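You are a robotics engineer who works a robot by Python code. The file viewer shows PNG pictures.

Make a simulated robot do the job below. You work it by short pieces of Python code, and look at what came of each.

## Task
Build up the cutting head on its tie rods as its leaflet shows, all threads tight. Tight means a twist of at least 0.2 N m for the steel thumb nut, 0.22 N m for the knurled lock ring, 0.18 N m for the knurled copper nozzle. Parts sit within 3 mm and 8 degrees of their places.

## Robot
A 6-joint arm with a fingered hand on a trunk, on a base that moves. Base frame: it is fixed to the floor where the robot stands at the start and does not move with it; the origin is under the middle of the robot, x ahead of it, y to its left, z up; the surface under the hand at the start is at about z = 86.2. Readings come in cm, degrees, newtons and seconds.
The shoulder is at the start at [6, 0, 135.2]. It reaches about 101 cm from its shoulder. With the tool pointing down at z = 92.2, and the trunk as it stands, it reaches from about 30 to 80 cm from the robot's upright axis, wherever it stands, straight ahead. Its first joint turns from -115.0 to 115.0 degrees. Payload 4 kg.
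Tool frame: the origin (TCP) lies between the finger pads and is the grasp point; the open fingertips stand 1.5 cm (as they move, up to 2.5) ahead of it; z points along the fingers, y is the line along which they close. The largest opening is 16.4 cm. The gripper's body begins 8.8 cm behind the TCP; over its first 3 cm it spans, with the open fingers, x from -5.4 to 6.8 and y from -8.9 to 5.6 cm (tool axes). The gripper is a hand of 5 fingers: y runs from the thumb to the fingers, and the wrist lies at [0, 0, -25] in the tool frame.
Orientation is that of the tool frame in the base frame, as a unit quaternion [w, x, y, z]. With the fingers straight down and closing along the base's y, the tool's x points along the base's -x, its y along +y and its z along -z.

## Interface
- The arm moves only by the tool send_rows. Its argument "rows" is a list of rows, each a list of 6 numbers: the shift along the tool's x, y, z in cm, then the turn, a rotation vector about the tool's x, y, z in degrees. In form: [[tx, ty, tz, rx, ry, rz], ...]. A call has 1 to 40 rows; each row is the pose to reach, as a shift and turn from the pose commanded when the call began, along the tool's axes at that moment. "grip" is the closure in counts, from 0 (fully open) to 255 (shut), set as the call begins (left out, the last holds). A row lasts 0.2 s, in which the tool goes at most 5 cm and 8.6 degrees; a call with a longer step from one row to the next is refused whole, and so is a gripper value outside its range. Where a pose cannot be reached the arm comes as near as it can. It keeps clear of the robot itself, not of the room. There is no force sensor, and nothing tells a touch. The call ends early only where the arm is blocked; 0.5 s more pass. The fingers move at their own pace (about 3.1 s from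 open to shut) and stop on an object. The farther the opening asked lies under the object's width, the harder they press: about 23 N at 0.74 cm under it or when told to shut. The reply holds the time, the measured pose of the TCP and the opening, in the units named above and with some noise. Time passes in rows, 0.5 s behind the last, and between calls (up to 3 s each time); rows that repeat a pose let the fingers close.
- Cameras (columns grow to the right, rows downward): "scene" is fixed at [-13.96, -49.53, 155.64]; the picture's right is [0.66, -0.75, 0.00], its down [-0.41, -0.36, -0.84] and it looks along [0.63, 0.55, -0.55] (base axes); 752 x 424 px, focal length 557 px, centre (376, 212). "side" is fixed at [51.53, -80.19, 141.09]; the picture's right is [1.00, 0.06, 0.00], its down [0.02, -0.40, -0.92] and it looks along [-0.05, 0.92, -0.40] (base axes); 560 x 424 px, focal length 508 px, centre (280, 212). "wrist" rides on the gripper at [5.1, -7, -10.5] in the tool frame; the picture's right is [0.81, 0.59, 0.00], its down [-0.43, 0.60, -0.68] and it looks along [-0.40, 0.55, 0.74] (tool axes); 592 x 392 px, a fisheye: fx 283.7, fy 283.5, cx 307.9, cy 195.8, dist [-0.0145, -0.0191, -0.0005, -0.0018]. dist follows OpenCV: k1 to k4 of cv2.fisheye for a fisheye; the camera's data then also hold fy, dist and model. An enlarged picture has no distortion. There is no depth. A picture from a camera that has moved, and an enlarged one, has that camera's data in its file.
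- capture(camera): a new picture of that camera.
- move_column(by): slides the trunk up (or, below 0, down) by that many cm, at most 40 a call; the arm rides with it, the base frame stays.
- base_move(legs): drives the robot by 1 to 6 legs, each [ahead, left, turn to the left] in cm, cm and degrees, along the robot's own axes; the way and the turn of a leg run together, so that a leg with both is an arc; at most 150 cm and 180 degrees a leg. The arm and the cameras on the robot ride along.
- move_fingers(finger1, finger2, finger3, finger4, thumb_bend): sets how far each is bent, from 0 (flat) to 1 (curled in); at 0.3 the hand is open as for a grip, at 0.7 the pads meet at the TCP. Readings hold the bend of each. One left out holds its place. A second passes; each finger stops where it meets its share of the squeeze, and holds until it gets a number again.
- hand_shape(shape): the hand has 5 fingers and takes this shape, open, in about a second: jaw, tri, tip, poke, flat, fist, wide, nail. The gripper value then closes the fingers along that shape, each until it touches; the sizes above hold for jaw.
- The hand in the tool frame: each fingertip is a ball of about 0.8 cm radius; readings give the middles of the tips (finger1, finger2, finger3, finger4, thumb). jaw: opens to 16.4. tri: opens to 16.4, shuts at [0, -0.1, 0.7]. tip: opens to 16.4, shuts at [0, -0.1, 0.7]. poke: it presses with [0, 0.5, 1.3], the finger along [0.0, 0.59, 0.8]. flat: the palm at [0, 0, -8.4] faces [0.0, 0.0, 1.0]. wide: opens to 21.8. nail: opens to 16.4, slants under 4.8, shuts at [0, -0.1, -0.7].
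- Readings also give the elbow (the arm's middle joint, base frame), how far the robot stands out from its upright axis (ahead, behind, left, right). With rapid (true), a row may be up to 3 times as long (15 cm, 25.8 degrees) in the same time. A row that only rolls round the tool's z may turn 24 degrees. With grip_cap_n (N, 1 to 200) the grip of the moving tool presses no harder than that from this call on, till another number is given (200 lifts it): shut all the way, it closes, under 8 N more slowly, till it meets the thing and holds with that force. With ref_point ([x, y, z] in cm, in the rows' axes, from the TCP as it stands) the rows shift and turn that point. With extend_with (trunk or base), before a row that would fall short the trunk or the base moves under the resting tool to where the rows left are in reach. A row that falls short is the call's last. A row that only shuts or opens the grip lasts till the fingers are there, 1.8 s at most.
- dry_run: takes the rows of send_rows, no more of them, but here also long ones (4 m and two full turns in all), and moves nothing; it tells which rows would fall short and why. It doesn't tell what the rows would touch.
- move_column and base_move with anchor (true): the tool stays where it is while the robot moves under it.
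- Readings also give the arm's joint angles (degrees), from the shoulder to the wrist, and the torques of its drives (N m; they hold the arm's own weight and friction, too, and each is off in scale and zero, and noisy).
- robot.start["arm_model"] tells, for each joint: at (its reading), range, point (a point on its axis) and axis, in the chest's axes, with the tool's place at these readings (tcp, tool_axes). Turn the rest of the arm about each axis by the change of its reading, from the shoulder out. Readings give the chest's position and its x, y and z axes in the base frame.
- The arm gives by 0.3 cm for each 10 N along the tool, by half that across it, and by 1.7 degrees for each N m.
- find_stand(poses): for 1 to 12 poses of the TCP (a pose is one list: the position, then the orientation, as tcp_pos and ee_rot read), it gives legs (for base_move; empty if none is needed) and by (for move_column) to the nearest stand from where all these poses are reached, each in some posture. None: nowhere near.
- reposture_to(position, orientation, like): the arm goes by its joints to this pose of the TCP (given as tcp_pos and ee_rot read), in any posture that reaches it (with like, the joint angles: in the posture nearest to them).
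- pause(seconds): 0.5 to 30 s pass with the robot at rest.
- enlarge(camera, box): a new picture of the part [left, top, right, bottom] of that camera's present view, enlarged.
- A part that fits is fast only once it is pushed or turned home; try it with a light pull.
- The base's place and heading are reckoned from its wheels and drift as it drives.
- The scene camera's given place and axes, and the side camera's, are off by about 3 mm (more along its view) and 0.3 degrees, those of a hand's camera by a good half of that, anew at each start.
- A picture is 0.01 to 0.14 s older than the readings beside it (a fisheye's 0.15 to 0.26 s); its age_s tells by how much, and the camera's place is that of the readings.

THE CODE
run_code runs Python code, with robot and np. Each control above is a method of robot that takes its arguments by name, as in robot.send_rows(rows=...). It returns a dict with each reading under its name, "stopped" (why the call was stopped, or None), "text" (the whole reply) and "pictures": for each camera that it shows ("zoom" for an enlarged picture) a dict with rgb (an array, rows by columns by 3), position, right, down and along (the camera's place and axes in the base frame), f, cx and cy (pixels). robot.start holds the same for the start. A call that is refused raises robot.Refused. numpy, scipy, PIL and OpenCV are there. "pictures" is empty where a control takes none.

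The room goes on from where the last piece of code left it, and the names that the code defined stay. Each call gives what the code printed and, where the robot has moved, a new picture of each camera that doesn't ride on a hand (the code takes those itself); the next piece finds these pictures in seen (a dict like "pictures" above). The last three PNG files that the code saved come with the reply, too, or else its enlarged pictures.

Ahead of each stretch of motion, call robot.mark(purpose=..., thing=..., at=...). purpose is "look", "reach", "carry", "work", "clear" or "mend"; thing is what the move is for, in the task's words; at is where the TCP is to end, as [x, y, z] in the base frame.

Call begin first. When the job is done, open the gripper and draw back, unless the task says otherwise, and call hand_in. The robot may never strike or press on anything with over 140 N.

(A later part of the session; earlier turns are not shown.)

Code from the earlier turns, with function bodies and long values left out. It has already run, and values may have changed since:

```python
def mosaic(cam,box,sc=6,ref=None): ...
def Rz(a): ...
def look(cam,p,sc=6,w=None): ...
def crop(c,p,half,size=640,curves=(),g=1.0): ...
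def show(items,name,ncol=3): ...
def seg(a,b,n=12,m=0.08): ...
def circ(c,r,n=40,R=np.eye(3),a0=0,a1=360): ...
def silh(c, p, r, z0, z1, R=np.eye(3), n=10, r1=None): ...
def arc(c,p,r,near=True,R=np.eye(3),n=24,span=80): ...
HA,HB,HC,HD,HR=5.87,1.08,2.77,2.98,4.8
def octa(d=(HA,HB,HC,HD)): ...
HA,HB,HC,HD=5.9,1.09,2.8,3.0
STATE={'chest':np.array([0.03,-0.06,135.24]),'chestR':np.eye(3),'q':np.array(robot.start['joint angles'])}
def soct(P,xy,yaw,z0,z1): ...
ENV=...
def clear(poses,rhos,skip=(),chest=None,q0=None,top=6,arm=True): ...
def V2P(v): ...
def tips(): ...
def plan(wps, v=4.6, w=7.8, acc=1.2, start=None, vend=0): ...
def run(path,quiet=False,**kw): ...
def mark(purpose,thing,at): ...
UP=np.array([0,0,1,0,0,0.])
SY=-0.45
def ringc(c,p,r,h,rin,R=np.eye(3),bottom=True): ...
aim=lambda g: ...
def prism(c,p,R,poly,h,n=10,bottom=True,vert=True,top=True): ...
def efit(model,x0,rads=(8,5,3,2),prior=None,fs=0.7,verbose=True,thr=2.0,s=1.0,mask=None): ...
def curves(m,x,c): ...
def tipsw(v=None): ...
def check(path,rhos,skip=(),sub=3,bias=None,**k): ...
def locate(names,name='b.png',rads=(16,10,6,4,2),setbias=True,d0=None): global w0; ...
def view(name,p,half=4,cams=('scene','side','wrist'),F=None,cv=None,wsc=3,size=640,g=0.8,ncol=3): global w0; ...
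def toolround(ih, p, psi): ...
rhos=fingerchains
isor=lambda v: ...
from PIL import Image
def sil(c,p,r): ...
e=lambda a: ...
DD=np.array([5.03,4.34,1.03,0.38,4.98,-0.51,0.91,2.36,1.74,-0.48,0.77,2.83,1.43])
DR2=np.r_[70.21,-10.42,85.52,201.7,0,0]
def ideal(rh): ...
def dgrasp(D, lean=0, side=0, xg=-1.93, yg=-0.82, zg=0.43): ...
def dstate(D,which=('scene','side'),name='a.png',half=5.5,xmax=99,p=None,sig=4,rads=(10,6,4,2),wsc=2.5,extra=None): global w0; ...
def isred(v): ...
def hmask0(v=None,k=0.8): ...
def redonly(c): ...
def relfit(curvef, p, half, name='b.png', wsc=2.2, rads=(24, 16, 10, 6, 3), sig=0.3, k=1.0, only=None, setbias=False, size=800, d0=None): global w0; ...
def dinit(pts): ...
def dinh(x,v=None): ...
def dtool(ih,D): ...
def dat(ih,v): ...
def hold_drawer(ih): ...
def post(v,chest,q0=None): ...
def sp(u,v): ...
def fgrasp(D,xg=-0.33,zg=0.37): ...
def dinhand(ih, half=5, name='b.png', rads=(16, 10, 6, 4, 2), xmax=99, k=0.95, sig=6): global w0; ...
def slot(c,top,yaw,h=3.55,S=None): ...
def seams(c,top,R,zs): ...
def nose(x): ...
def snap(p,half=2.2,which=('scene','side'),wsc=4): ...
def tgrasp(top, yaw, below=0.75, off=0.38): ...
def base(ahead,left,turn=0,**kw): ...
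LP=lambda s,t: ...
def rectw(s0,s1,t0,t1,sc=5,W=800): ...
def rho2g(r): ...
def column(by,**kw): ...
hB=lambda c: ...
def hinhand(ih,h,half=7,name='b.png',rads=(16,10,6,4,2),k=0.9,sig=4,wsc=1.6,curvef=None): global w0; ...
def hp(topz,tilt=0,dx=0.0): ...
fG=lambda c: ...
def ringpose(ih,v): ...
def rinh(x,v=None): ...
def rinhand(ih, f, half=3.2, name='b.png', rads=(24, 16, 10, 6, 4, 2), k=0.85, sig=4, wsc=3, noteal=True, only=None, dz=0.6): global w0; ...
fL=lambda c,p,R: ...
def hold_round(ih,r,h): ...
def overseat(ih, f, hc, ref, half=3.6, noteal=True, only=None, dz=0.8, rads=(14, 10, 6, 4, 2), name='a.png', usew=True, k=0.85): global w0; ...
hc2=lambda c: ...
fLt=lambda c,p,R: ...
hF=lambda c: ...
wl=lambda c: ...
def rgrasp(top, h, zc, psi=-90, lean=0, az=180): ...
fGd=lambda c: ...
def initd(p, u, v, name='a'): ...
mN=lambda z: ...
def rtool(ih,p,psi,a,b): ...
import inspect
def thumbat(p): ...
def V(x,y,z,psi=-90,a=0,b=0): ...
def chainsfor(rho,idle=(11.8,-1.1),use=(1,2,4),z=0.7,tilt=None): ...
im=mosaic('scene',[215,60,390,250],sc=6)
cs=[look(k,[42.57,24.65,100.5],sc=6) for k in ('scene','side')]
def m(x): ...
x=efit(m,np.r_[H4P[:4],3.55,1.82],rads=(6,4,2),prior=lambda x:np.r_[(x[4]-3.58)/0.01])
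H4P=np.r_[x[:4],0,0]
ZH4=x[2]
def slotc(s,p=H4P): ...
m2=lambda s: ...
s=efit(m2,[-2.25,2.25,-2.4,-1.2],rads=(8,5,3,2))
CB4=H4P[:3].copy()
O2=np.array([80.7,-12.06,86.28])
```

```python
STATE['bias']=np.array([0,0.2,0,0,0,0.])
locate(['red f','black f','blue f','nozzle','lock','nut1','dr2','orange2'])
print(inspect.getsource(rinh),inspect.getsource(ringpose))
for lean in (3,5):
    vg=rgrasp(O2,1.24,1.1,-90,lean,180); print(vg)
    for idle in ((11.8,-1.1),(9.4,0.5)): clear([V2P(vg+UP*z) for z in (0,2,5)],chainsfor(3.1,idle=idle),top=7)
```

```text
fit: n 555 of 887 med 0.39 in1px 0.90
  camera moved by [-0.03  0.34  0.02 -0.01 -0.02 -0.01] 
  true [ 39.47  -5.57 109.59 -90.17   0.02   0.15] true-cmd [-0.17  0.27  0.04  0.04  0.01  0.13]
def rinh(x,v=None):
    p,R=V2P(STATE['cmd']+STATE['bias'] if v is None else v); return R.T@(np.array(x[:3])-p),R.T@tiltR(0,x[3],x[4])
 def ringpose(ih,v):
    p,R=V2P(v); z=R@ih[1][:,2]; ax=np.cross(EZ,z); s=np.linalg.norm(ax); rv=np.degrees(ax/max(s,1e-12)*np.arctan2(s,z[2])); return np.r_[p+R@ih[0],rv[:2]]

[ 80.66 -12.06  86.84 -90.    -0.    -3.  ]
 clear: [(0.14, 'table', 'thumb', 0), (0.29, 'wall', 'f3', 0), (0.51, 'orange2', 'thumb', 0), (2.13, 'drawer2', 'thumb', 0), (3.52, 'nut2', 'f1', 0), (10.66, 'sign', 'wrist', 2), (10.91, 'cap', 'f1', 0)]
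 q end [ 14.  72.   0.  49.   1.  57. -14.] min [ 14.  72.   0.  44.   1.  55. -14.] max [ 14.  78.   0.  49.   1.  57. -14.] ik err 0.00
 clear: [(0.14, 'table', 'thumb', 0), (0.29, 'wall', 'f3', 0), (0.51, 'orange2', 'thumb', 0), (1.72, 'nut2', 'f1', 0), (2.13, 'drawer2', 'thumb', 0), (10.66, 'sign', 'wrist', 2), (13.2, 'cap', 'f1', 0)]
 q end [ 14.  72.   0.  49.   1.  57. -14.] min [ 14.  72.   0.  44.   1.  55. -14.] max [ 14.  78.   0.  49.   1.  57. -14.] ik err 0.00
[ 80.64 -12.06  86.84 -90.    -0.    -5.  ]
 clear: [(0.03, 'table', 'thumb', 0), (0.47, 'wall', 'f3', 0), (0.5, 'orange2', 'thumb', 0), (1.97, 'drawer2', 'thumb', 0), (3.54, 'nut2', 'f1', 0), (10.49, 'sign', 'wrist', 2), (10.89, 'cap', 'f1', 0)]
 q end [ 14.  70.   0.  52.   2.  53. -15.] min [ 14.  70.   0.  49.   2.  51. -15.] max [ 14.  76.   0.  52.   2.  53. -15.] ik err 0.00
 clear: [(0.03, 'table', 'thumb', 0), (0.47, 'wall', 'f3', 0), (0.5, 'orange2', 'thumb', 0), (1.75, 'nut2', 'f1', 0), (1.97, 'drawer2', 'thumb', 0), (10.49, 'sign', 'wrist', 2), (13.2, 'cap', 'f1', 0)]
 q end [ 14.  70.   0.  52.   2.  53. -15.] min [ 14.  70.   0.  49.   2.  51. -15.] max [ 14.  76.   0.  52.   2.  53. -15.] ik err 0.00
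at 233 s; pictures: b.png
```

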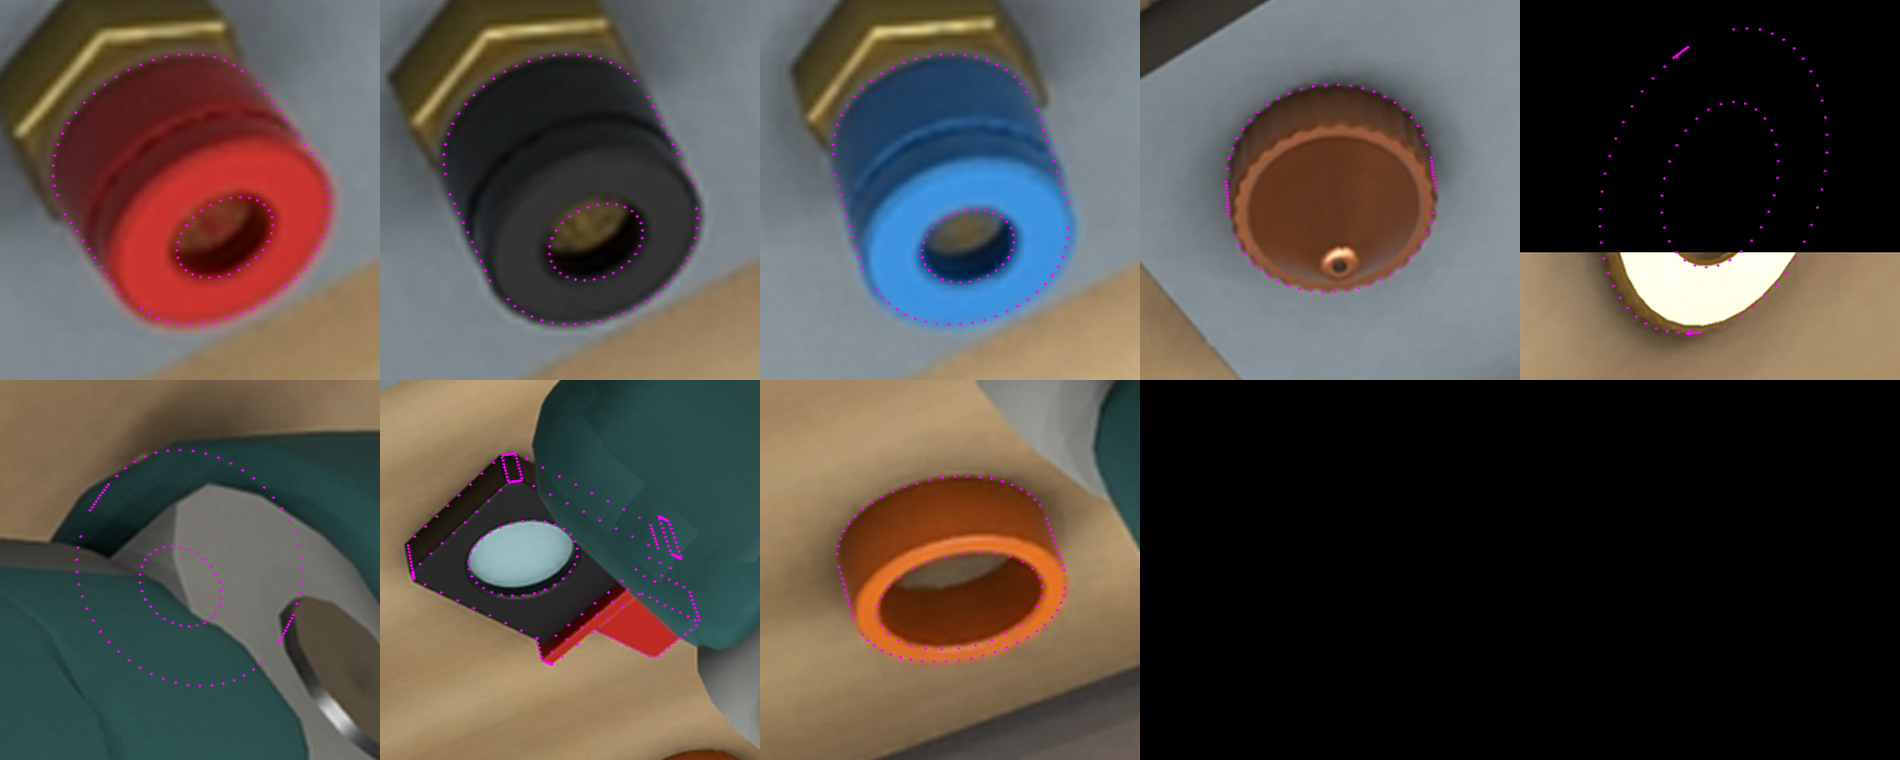

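```python
vg=rgrasp(O2,1.24,1.17,-90,1.5,180)+[-0.5,0,0,0,0,0]; print(vg)
STATE['bias']=np.array([0,0.3,0,0,0,0.])
hov=vg+[-0.5,0,2.6,0,0,0]
wps=[(V(68,-10.5,100,-90,0,-1),10),(aim(hov+[-0.8,0,3.5,0,0,0]),3,3.0),(aim(hov),0,1.6)]
P=plan(wps,acc=1.1)
c=check(P,chainsfor(3.4),top=6)
if c[0][0]>0.6:
    r=run(P,grip=rho2g(3.4),grip_cap_n=25); print(tips())
    t=relfit(lambda c:ringc(c,O2,1.69,1.24,1.3),O2-[0,0,0.6],4,setbias=True,wsc=3)
    cs=view('a.png',O2+[0,0,2],half=8,cams=('scene','side','wrist'),F=tipsw(),wsc=1.5)
```

```text
[ 80.18 -12.06  86.91 -90.    -0.    -1.5 ]
 rows 15 | every row is in reach
 clear: [(1.01, 'wall', 'f3', 45), (1.91, 'orange2', 'f2', 45), (2.7, 'drawer2', 'thumb', 45), (2.88, 'table', 'thumb', 45), (4.19, 'nut2', 'f2', 45), (4.62, 'sign', 'f4', 28)]
 q end [ 14.  73.   0.  48.   0.  57. -14.] min [ 14.  -4.   0.  48.   0.  40. -19.] max [ 19.  73.   0. 141.   0.  57. -14.] ik err 0.00
Traceback (most recent call last):
  File "code207", line 7, in <module>
    if c[0][0]>0.6:
       ~~~~^^^
IndexError: invalid index to scalar variable.
at 233 s; pictures: scene, side
```

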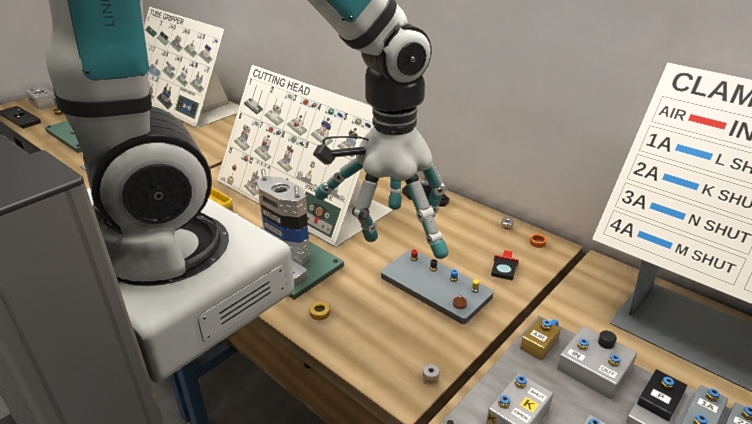

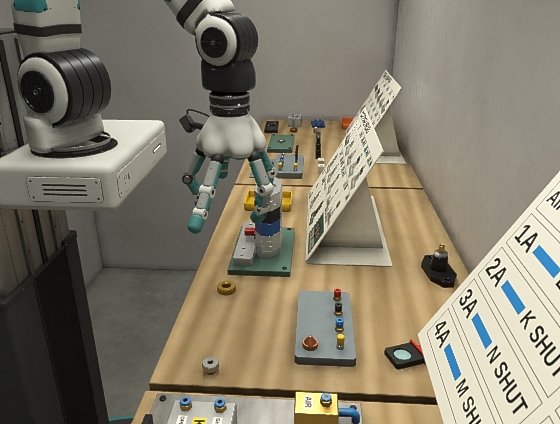

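```python
print(c)
r=run(P,grip=rho2g(3.4),grip_cap_n=25); print(tips())
t=relfit(lambda c:ringc(c,O2,1.69,1.24,1.3),O2-[0,0,0.6],4,setbias=True,wsc=3)
cs=view('a.png',O2+[0,0,2],half=8,cams=('scene','side','wrist'),F=tipsw(),wsc=1.5)
```

```text
[ 13.84  73.4    0.    48.44   0.45  56.73 -14.04]
t 236.9 stopped None | meas [ 79.65 -12.35  89.47 -90.16  -0.16  -1.3 ] off [-0.03  0.01 -0.04 -0.16 -0.16  0.2 ] | w 5.16 bend [0.0, 0.57, 0.57, 0.0, 0.57]
   q [14.1, 72.5, 0.0, 50.0, 0.2, 56.2, -13.9] tq [-0.48, -29.3, 0.13, -5.72, 0.13, -0.04, 0.01]
[[  11.77    3.4     3.38   11.87    3.38]
 [ -17.5    53.37  126.94 -162.6   -90.  ]
 [  -1.11    0.56    0.66   -1.11    0.69]]
  fit: n 98 of 98 med 0.42 in1px 0.82
  camera moved by [ 0.02  0.12 -0.18] true [ 79.61 -12.24  89.26 -90.22  -0.09  -1.16] true-cmd [-0.07  0.12 -0.25 -0.22 -0.09  0.34]
at 237 s; pictures: scene, side, b.png, a.png
```

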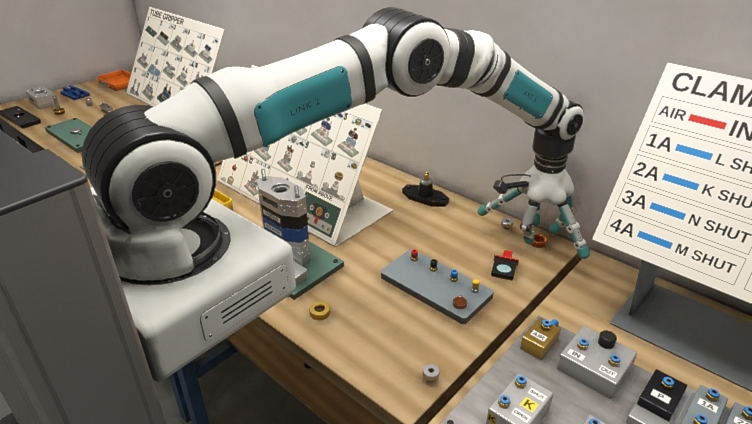

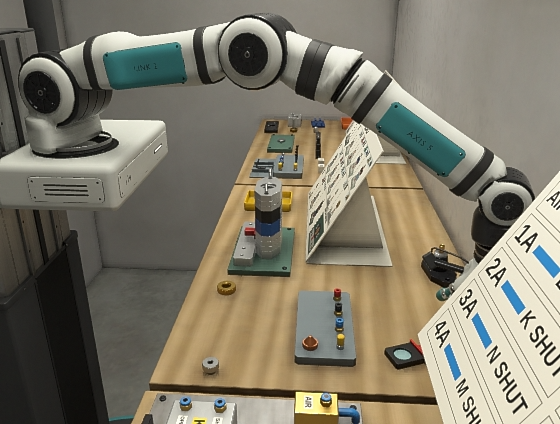

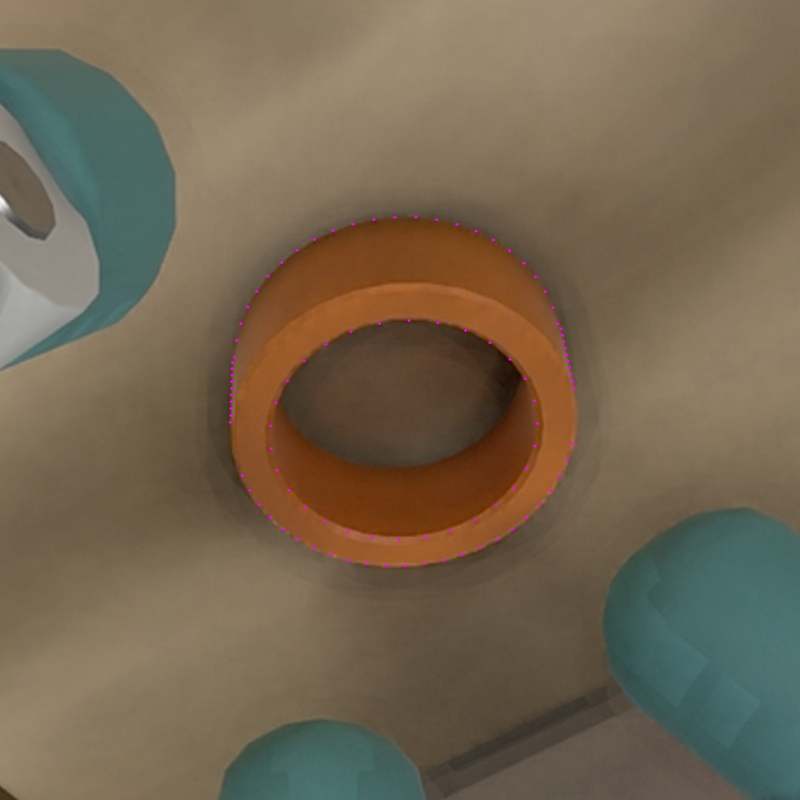

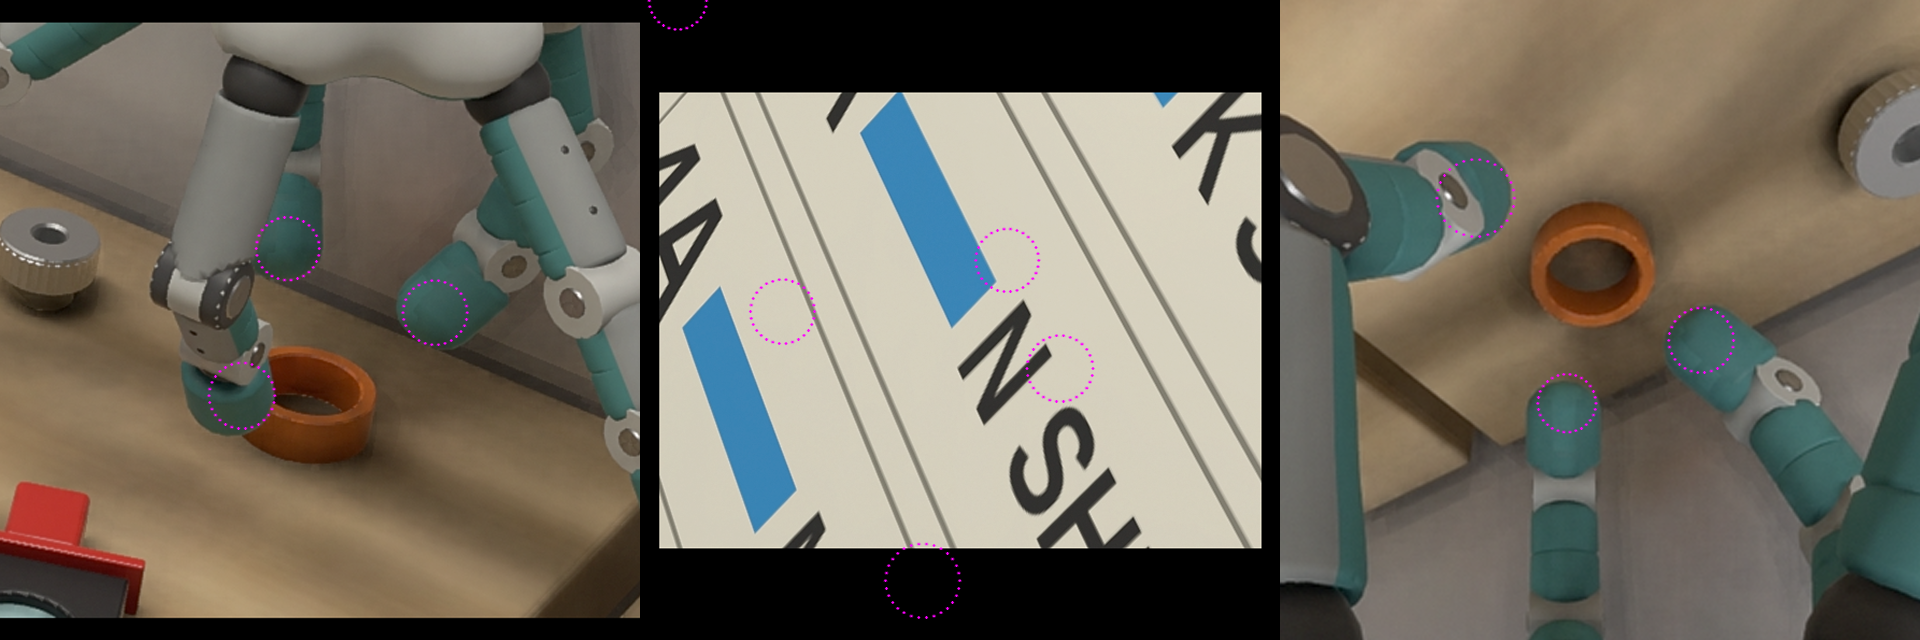

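```python
STATE['bias']=np.array([-0.07,0.12,-0.2,0,0,0.])
g=aim(vg); P=plan([(g+[-0.05,0,1.3,0,0,0],0.5,1.0),(g,0,0.7)],acc=0.6)
check(P,rhos(),top=4)
r=run(P)
t=relfit(lambda c:ringc(c,O2,1.69,1.24,1.3),O2-[0,0,0.6],4,setbias=True,wsc=3)
cs=view('a.png',O2+[0,0,0],half=5,cams=('scene','wrist'),F=tipsw(),wsc=2.2,size=800)
F=tipsw()-O2+[0,0,1.24]; print(np.c_[np.hypot(F[:,0],F[:,1]),F].round(2))
```

```text
rows 5 | every row is in reach
 clear: [(0.29, 'table', 'thumb', 15), (0.43, 'orange2', 'f2', 15), (0.48, 'wall', 'f2', 15), (1.7, 'drawer2', 'thumb', 15)]
 q end [ 14.  77.   0.  45.   0.  56. -14.] min [ 14.  73.   0.  45.   0.  56. -14.] max [ 14.  77.   0.  50.   0.  56. -14.] ik err 0.00
t 238.2 stopped None | meas [ 80.34 -12.33  87.04 -90.16  -0.16  -1.13] off [ 0.09 -0.15 -0.07 -0.16 -0.16  0.37] | w 5.16 bend [0.0, 0.57, 0.57, 0.0, 0.57]
   q [13.8, 77.1, 0.0, 44.7, 0.2, 56.9, -13.7] tq [-0.2, -30.33, 0.31, -5.5, 0.21, -0.08, 0.05]
  fit: n 97 of 98 med 0.54 in1px 0.78
  camera moved by [0.04 0.17 0.17] true [ 80.17 -12.06  87.19 -90.22  -0.13  -1.09] true-cmd [-0.08  0.12  0.08 -0.22 -0.13  0.41]
[[ 11.95  -4.1   11.23   3.16]
 [  3.     2.21   2.03   1.66]
 [  2.99   2.18  -2.03   1.56]
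 [ 12.06  -4.11 -11.33   3.16]
 [  3.89  -3.89  -0.     1.37]]
at 238 s; pictures: scene, side, b.png, a.png
```

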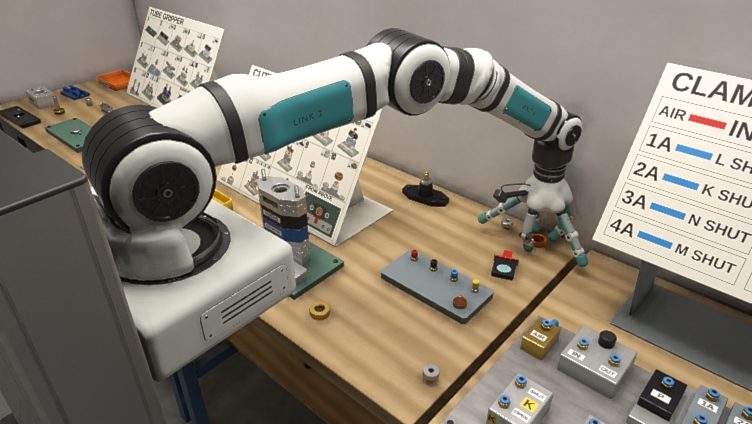

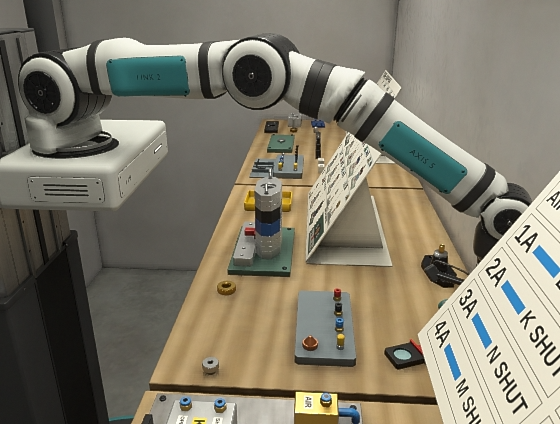

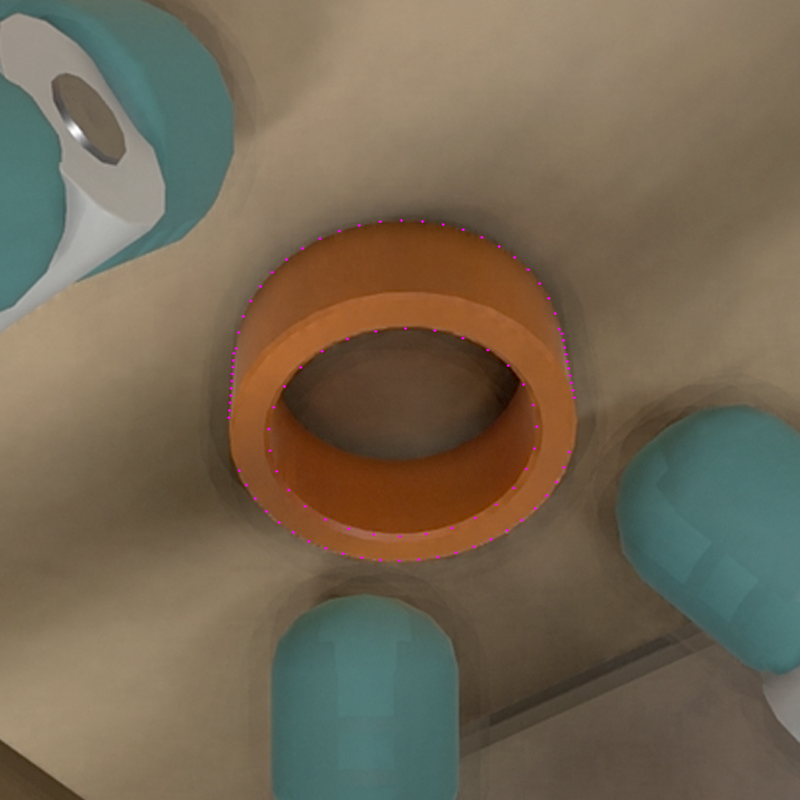

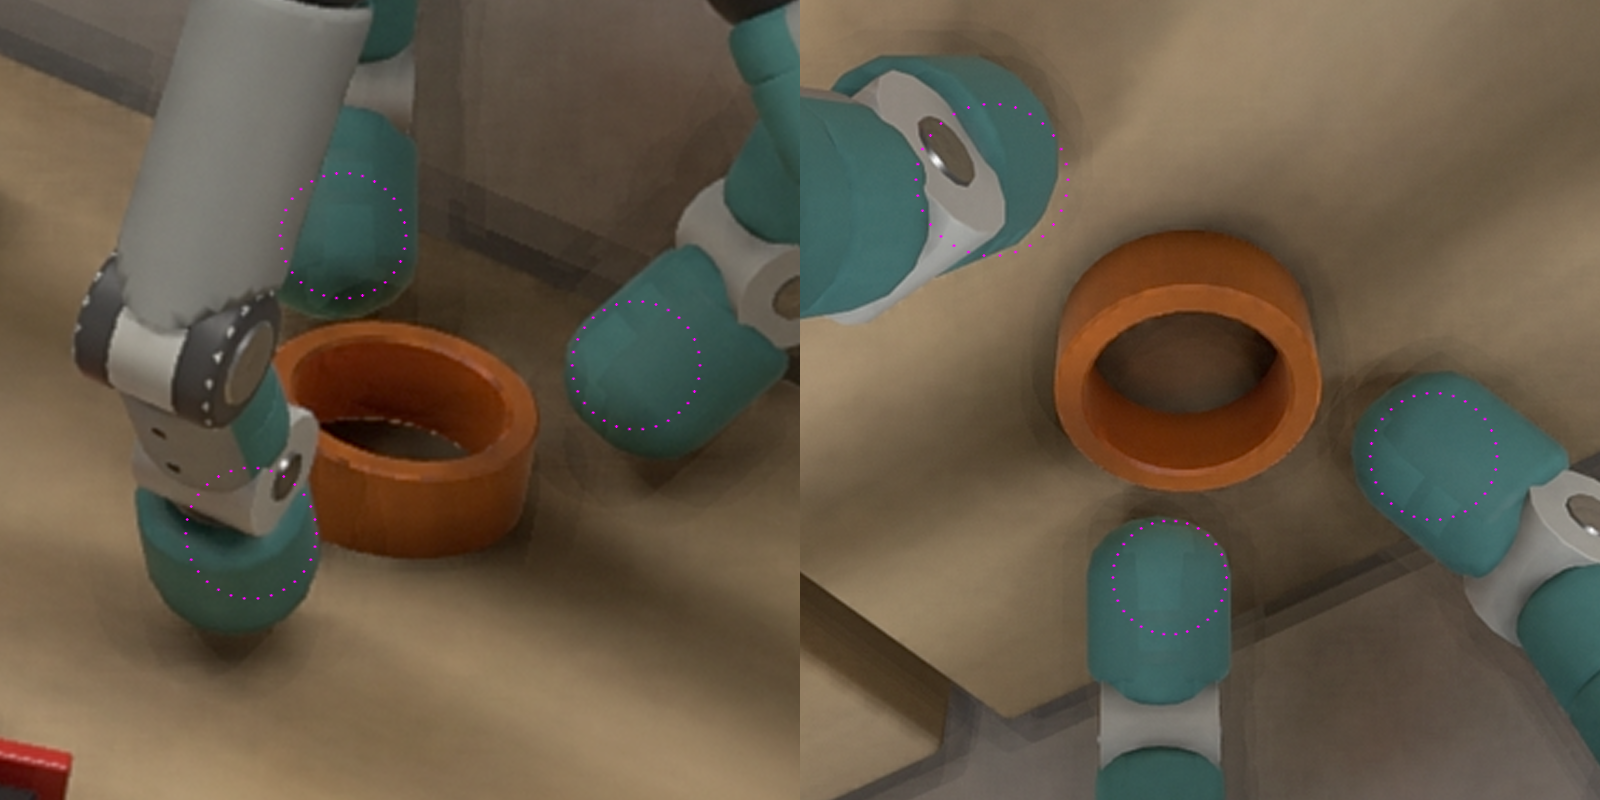

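```python
STATE['bias']=np.array([-0.03,0.08,-0.2,0,0,0.])
v=STATE['cmd']-UP*0.06
r=run([v,v,v],grip=225,grip_cap_n=8); print(tips())
fO=lambda c,p,R:ringc(c,p,1.685,1.24,1.31,R)
ih=rinh(np.r_[O2-[0.3,0,0],0,0])
ih=rinhand(ih,fO,only=isor)
cs=view('a.png',O2+[0,0,0],half=5,cams=('scene','wrist'),F=tipsw(),wsc=2.2,size=800)
```

```text
t 240.1 stopped None | meas [ 80.35 -12.32  87.05 -90.16  -0.16  -1.3 ] off [ 0.1  -0.14  0.   -0.16 -0.16  0.2 ] | w 2.84 bend [0.17, 0.63, 0.63, 0.21, 0.63]
   q [13.8, 77.1, 0.0, 44.7, 0.2, 56.9, -13.7] tq [-0.03, -29.02, -0.4, -5.67, 0.24, -0.02, -0.07]
[[  10.36    2.36    2.22   10.07    2.24]
 [ -18.23   54.15  125.27 -162.43  -90.77]
 [   0.12    0.64    0.81    0.26    0.72]]
  fit: n 57 of 98 med 0.31 in1px 0.91
  tips on part: r [10.15  2.31  2.39 10.24  2.18] z [ 0.45 -0.   -0.18  0.29 -0.15] 
  in an upright hand: [-0.07  0.2  -0.61 -0.08  0.89]
at 240 s; pictures: scene, side, b.png, a.png
```

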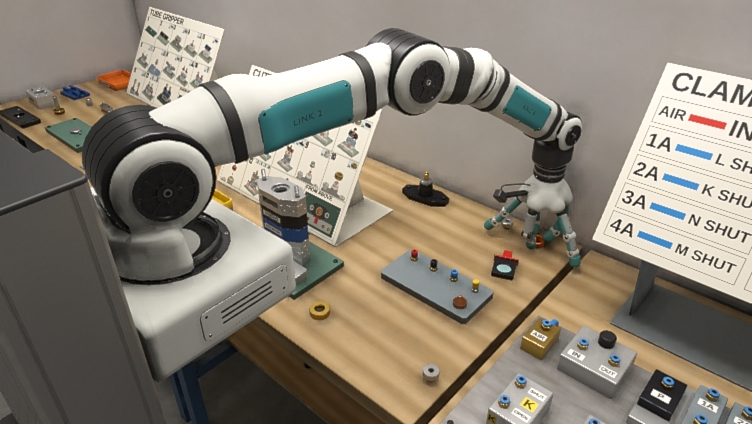

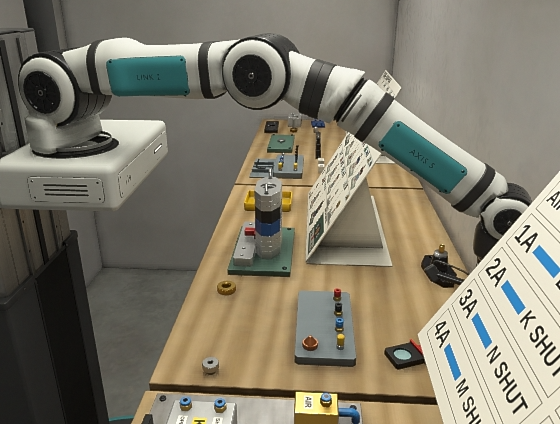

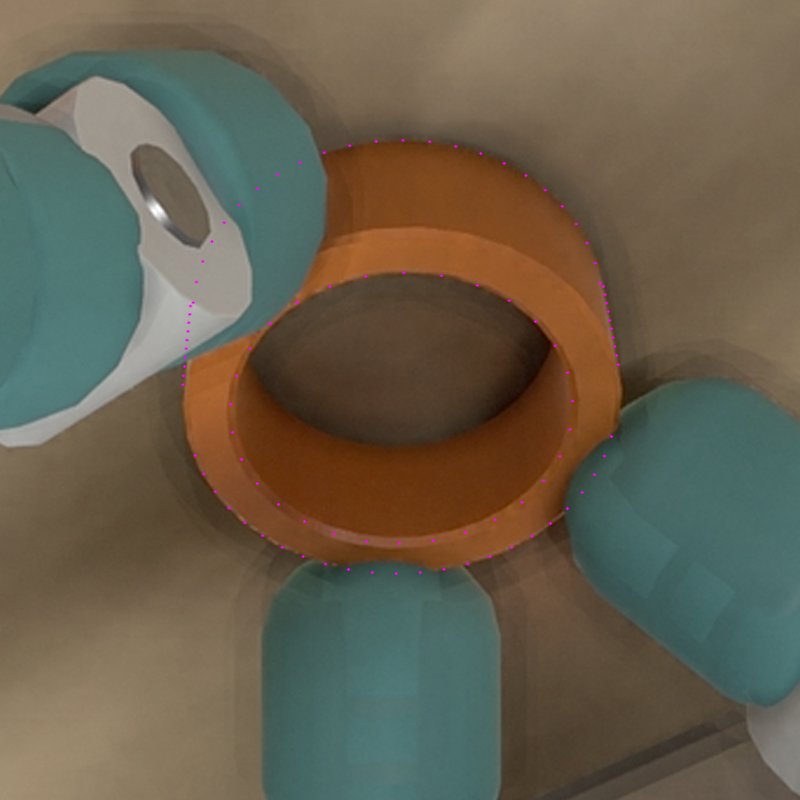

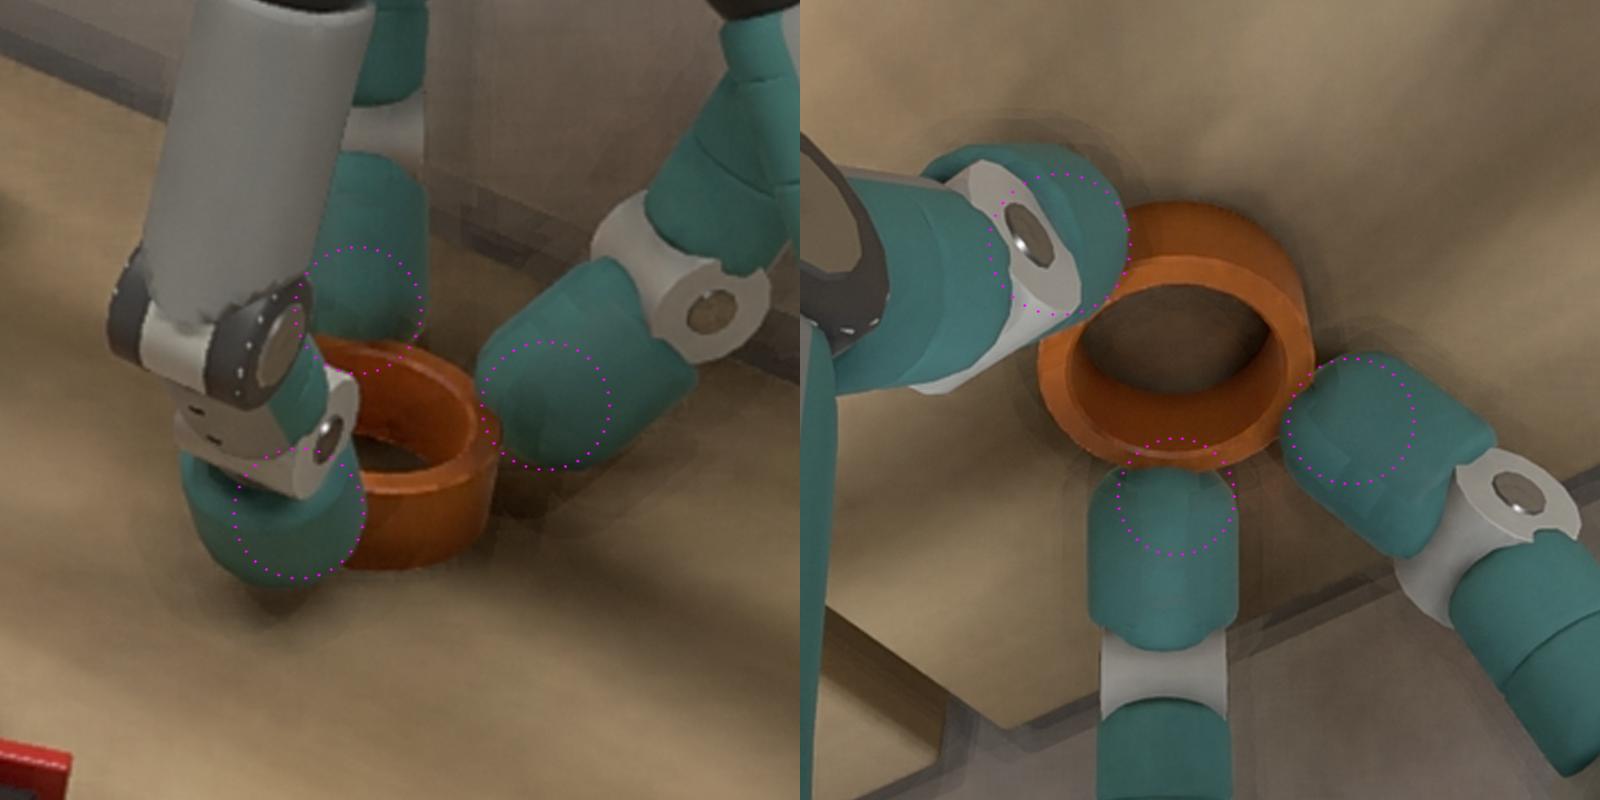

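```python
ENV.pop('orange2'); hold_round(ih,1.69,1.24)
STATE['bias']=np.array([-0.05,0.25,0.0,0,0,0.])
hv=toolround(ih,CB4+[0,0,1.24+0.4],-90); print(hv)
c0=STATE['cmd'].copy()
wps=[(c0+[-0.4,0,3,0,0,0],1.8,1.8),(V(72,-7,101,-90,0,-1),8),(V(46,15,111,-90,0,-1),8),(aim(hv)+[0.2,-0.6,4.5,0,0,0],2.5,3.0),(aim(hv),0,1.5)]
P=plan(wps,acc=1.0)
check(P,chainsfor(2.3,idle=(9.4,0.5)),top=7)
check(P,chainsfor(2.3),top=7)
```

```text
[ 42.62  24.39 103.82 -90.     0.08  -0.89]
 rows 20 | every row is in reach
 clear: [(0.14, 'table', 'held', 0), (0.4, 'stack', 'held', 60), (1.09, 'wall', 'f3', 0), (2.23, 'nut2', 'f1', 0), (2.3, 'rod1', 'held', 53), (2.45, 'drawer2', 'thumb', 0), (2.81, 'rod2', 'f2', 60)]
 q end [-31.  12.   0. 133.  -1.  34.  32.] min [-31.   3.   0.  46.  -1.  34. -14.] max [ 14.  77.   0. 133.   0.  56.  32.] ik err 0.00
 rows 20 | every row is in reach
 clear: [(0.14, 'table', 'held', 0), (0.4, 'stack', 'held', 60), (1.09, 'wall', 'f3', 0), (2.3, 'rod1', 'held', 53), (2.45, 'drawer2', 'thumb', 0), (2.81, 'rod2', 'f2', 60), (3.74, 'nut2', 'f2', 0)]
 q end [-31.  12.   0. 133.  -1.  34.  32.] min [-31.   3.   0.  46.  -1.  34. -14.] max [ 14.  77.   0. 133.   0.  56.  32.] ik err 0.00
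at 240 s; pictures: scene, side
```

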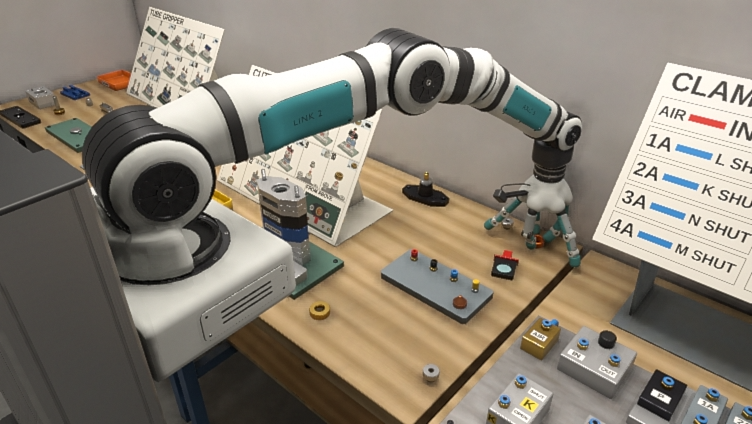

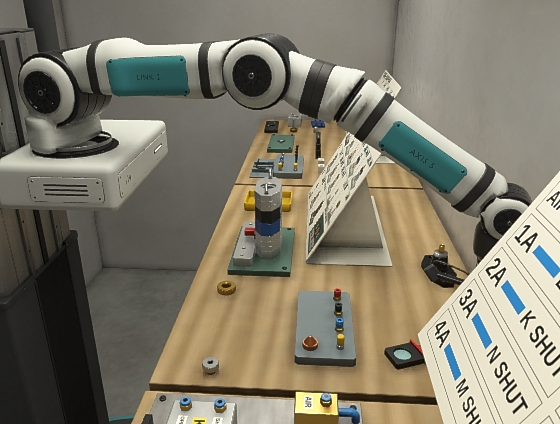

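```python
mark('carry','second orange ring',hv-UP*0.65)
r=run(P)
ih=rinhand(ih,fO,only=isor)
h4c=lambda c:prism(c,CB4,Rz(H4P[3]),octa(),3.58,bottom=False,vert=False)+[circ(CB4+Rz(H4P[3])[:,1]*s*HR,0.52,20) for s in (1,-1)]
x=overseat(ih,fO,h4c,CB4+[0,0,1.24])
```

```text
t 245.2 stopped None | meas [ 42.69  24.16 103.85 -89.84   0.32  -0.97] off [ 0.02  0.02  0.03  0.16  0.25 -0.08] | w 2.86 bend [0.2, 0.63, 0.63, 0.27, 0.63]
   q [-30.3, 11.9, 0.0, 133.2, -0.4, 33.9, 30.5] tq [-0.17, -13.94, 0.54, -3.89, 0.21, 0.06, -0.01]
  fit: n 50 of 98 med 0.26 in1px 0.84
  tips on part: r [9.77 2.24 2.39 9.61 2.15] z [-0.03  0.15 -0.05  0.01 -0.08] 
  in an upright hand: [-0.05  0.22 -0.6   0.31  4.72]
  fit: n 254 of 414 med 0.45 in1px 0.85
  part [ 0.03 -0.04  0.24] tilt [-0.16  2.46] | hand true-cmd [-0.13  0.2  -0.09]
at 245 s; pictures: scene, side, b.png, a.png
```

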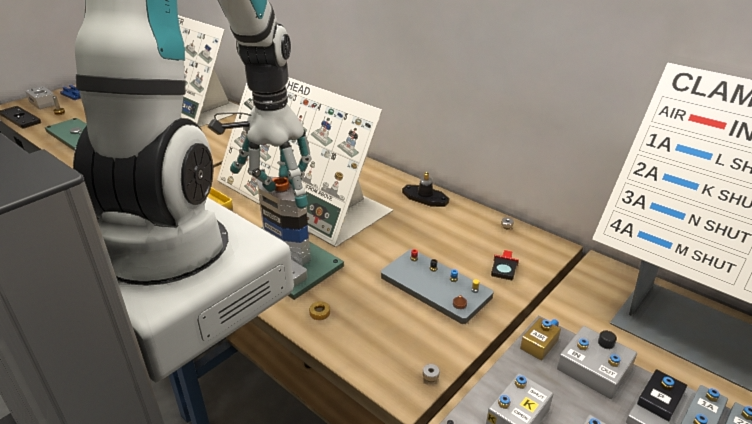

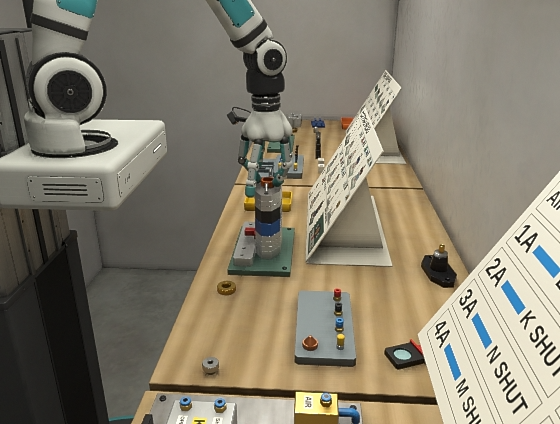

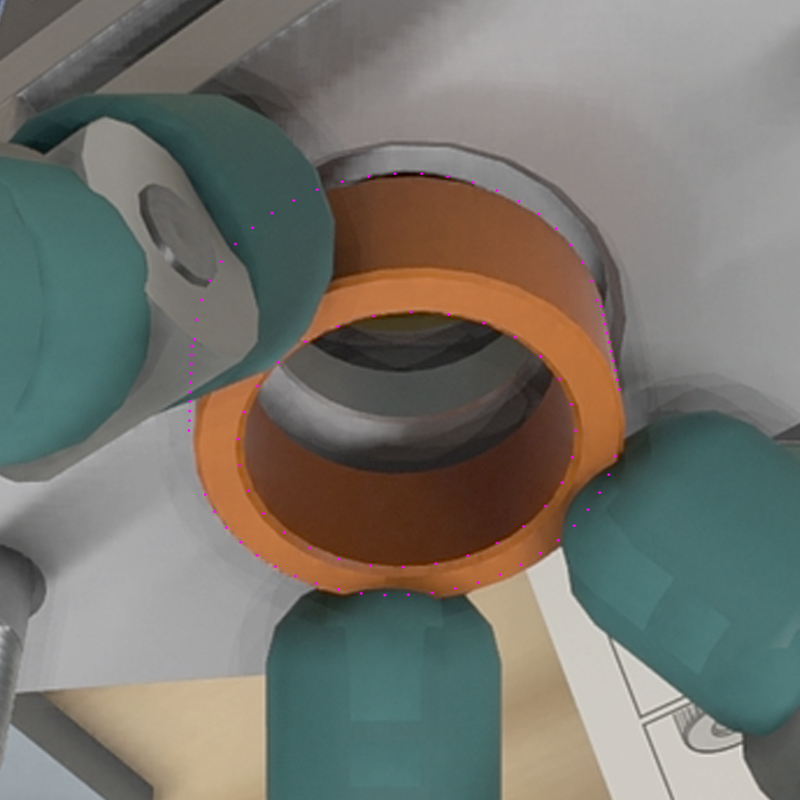

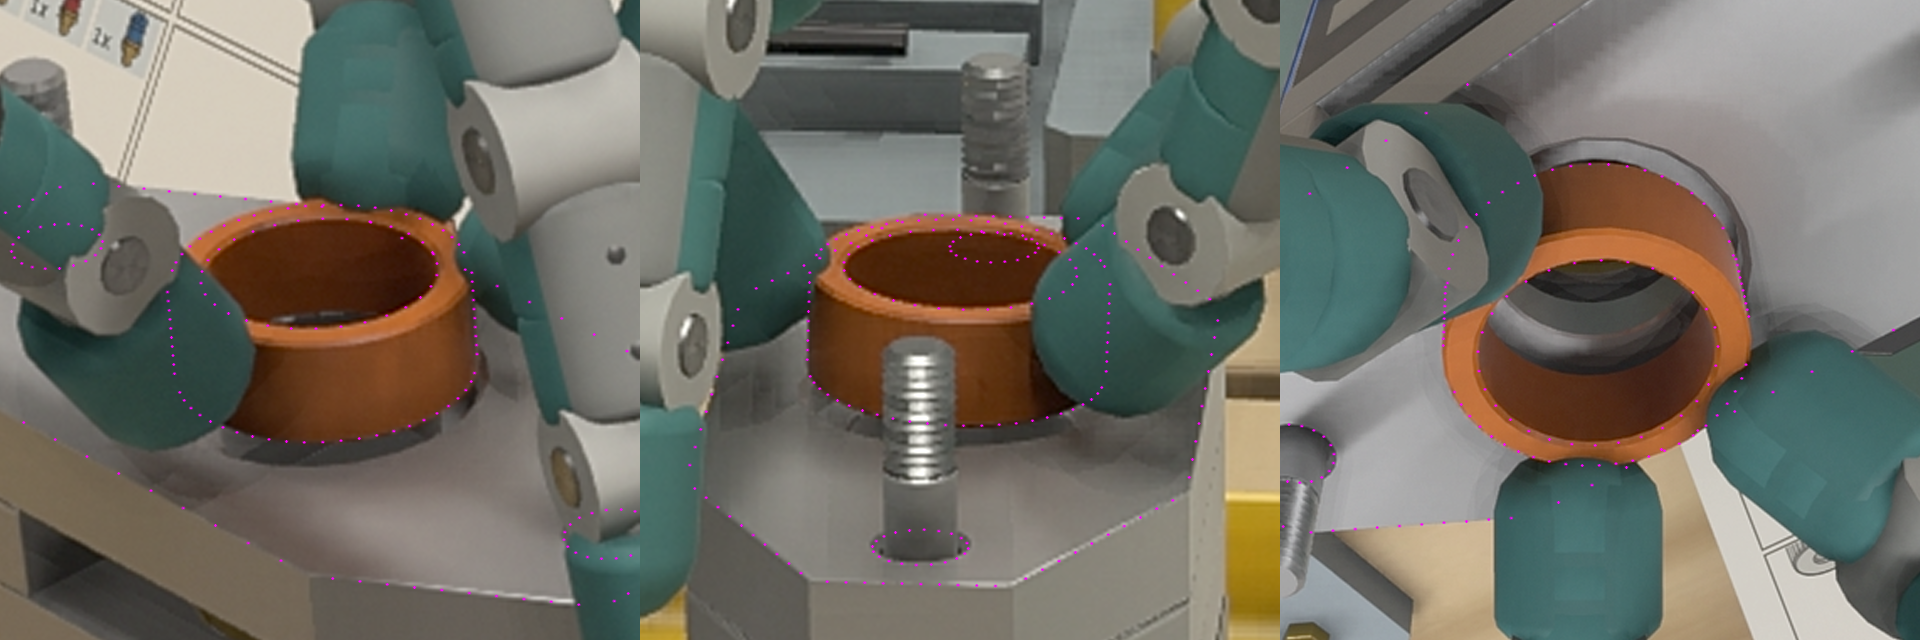

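```python
STATE['bias']=np.array([-0.1,0.2,-0.09,0,0,0.]); ih=rinh(x)
g=STATE['cmd']+[0.03,0.04,-0.56,0,0,-0.5]
r=run(plan([(g,0,0.3)],acc=0.4))
x=overseat(ih,fO,h4c,CB4+[0,0,1.24])
```

```text
t 246.4 stopped None | meas [ 42.6   24.15 103.2  -89.92   0.08  -1.21] off [-0.1  -0.03 -0.06  0.08  0.    0.18] | w 2.88 bend [0.2, 0.63, 0.63, 0.27, 0.63]
   q [-30.6, 12.7, 0.0, 133.4, -1.0, 32.7, 31.3] tq [-0.38, -14.09, 0.12, -3.79, 0.2, 0.12, -0.01]
  fit: n 214 of 414 med 0.52 in1px 0.79
  part [ 0.05  0.06 -0.24] tilt [-6.88  3.7 ] | hand true-cmd [-0.16  0.22 -0.02]
at 246 s; pictures: scene, side, a.png
```

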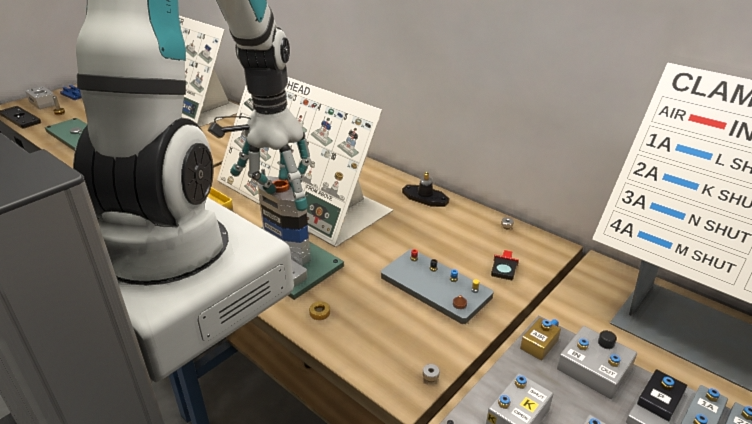

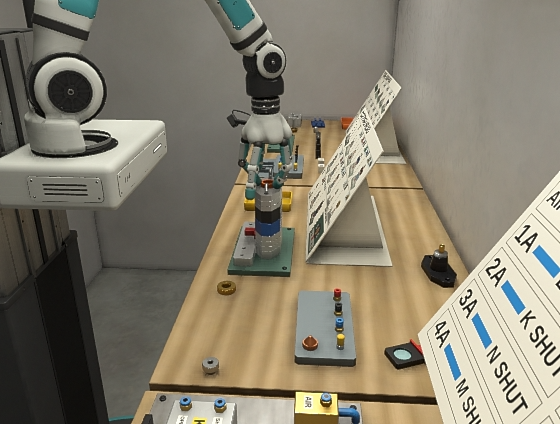

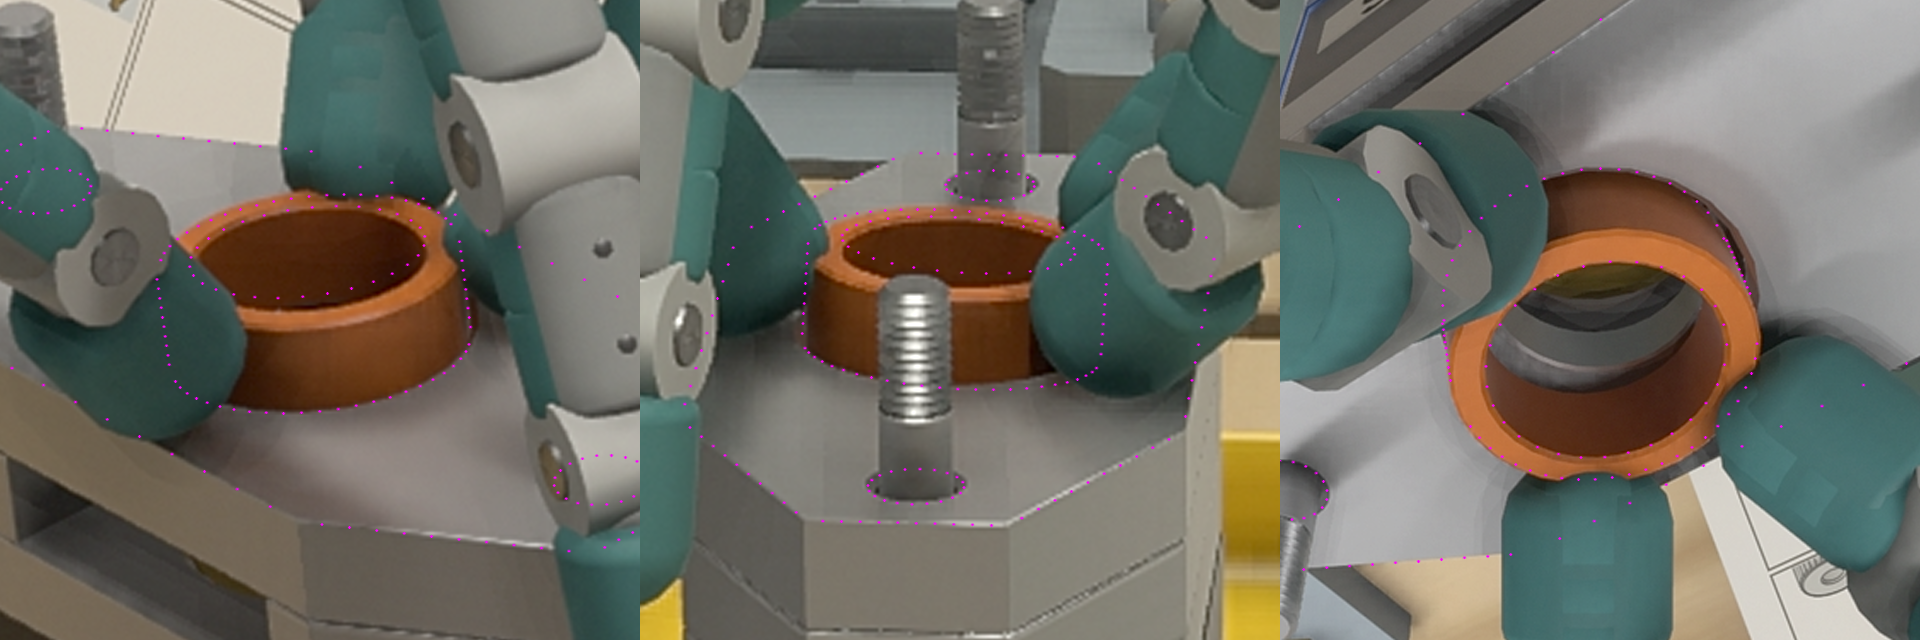

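```python
def ftop(c,p,R,r=1.685,rin=1.31,hv=0.6,ch=0.08):
    p=np.asarray(p,float); ax=R[:,2]
    return silh(c,p,r,-hv,-ch,R)+[arc(c,p,r-ch,False,R),arc(c,p,rin+ch*0.5,True,R),arc(c,p-ax*ch*0.7,rin,False,R)]
x=overseat(ih,ftop,h4c,CB4+[0,0,1.24],rads=(10,6,4,2))
F=(tipsw()-CB4); print(F.round(2))
```

```text
fit: n 230 of 396 med 0.45 in1px 0.84
  part [ 0.08  0.01 -0.28] tilt [-2.98  2.13] | hand true-cmd [-0.16  0.22 -0.03]
[[-2.96  9.31  1.2 ]
 [ 1.97  1.14  1.1 ]
 [ 1.86 -1.46  1.01]
 [-2.85 -9.17  1.1 ]
 [-2.02 -0.22  0.96]]
at 246 s; pictures: a.png
```

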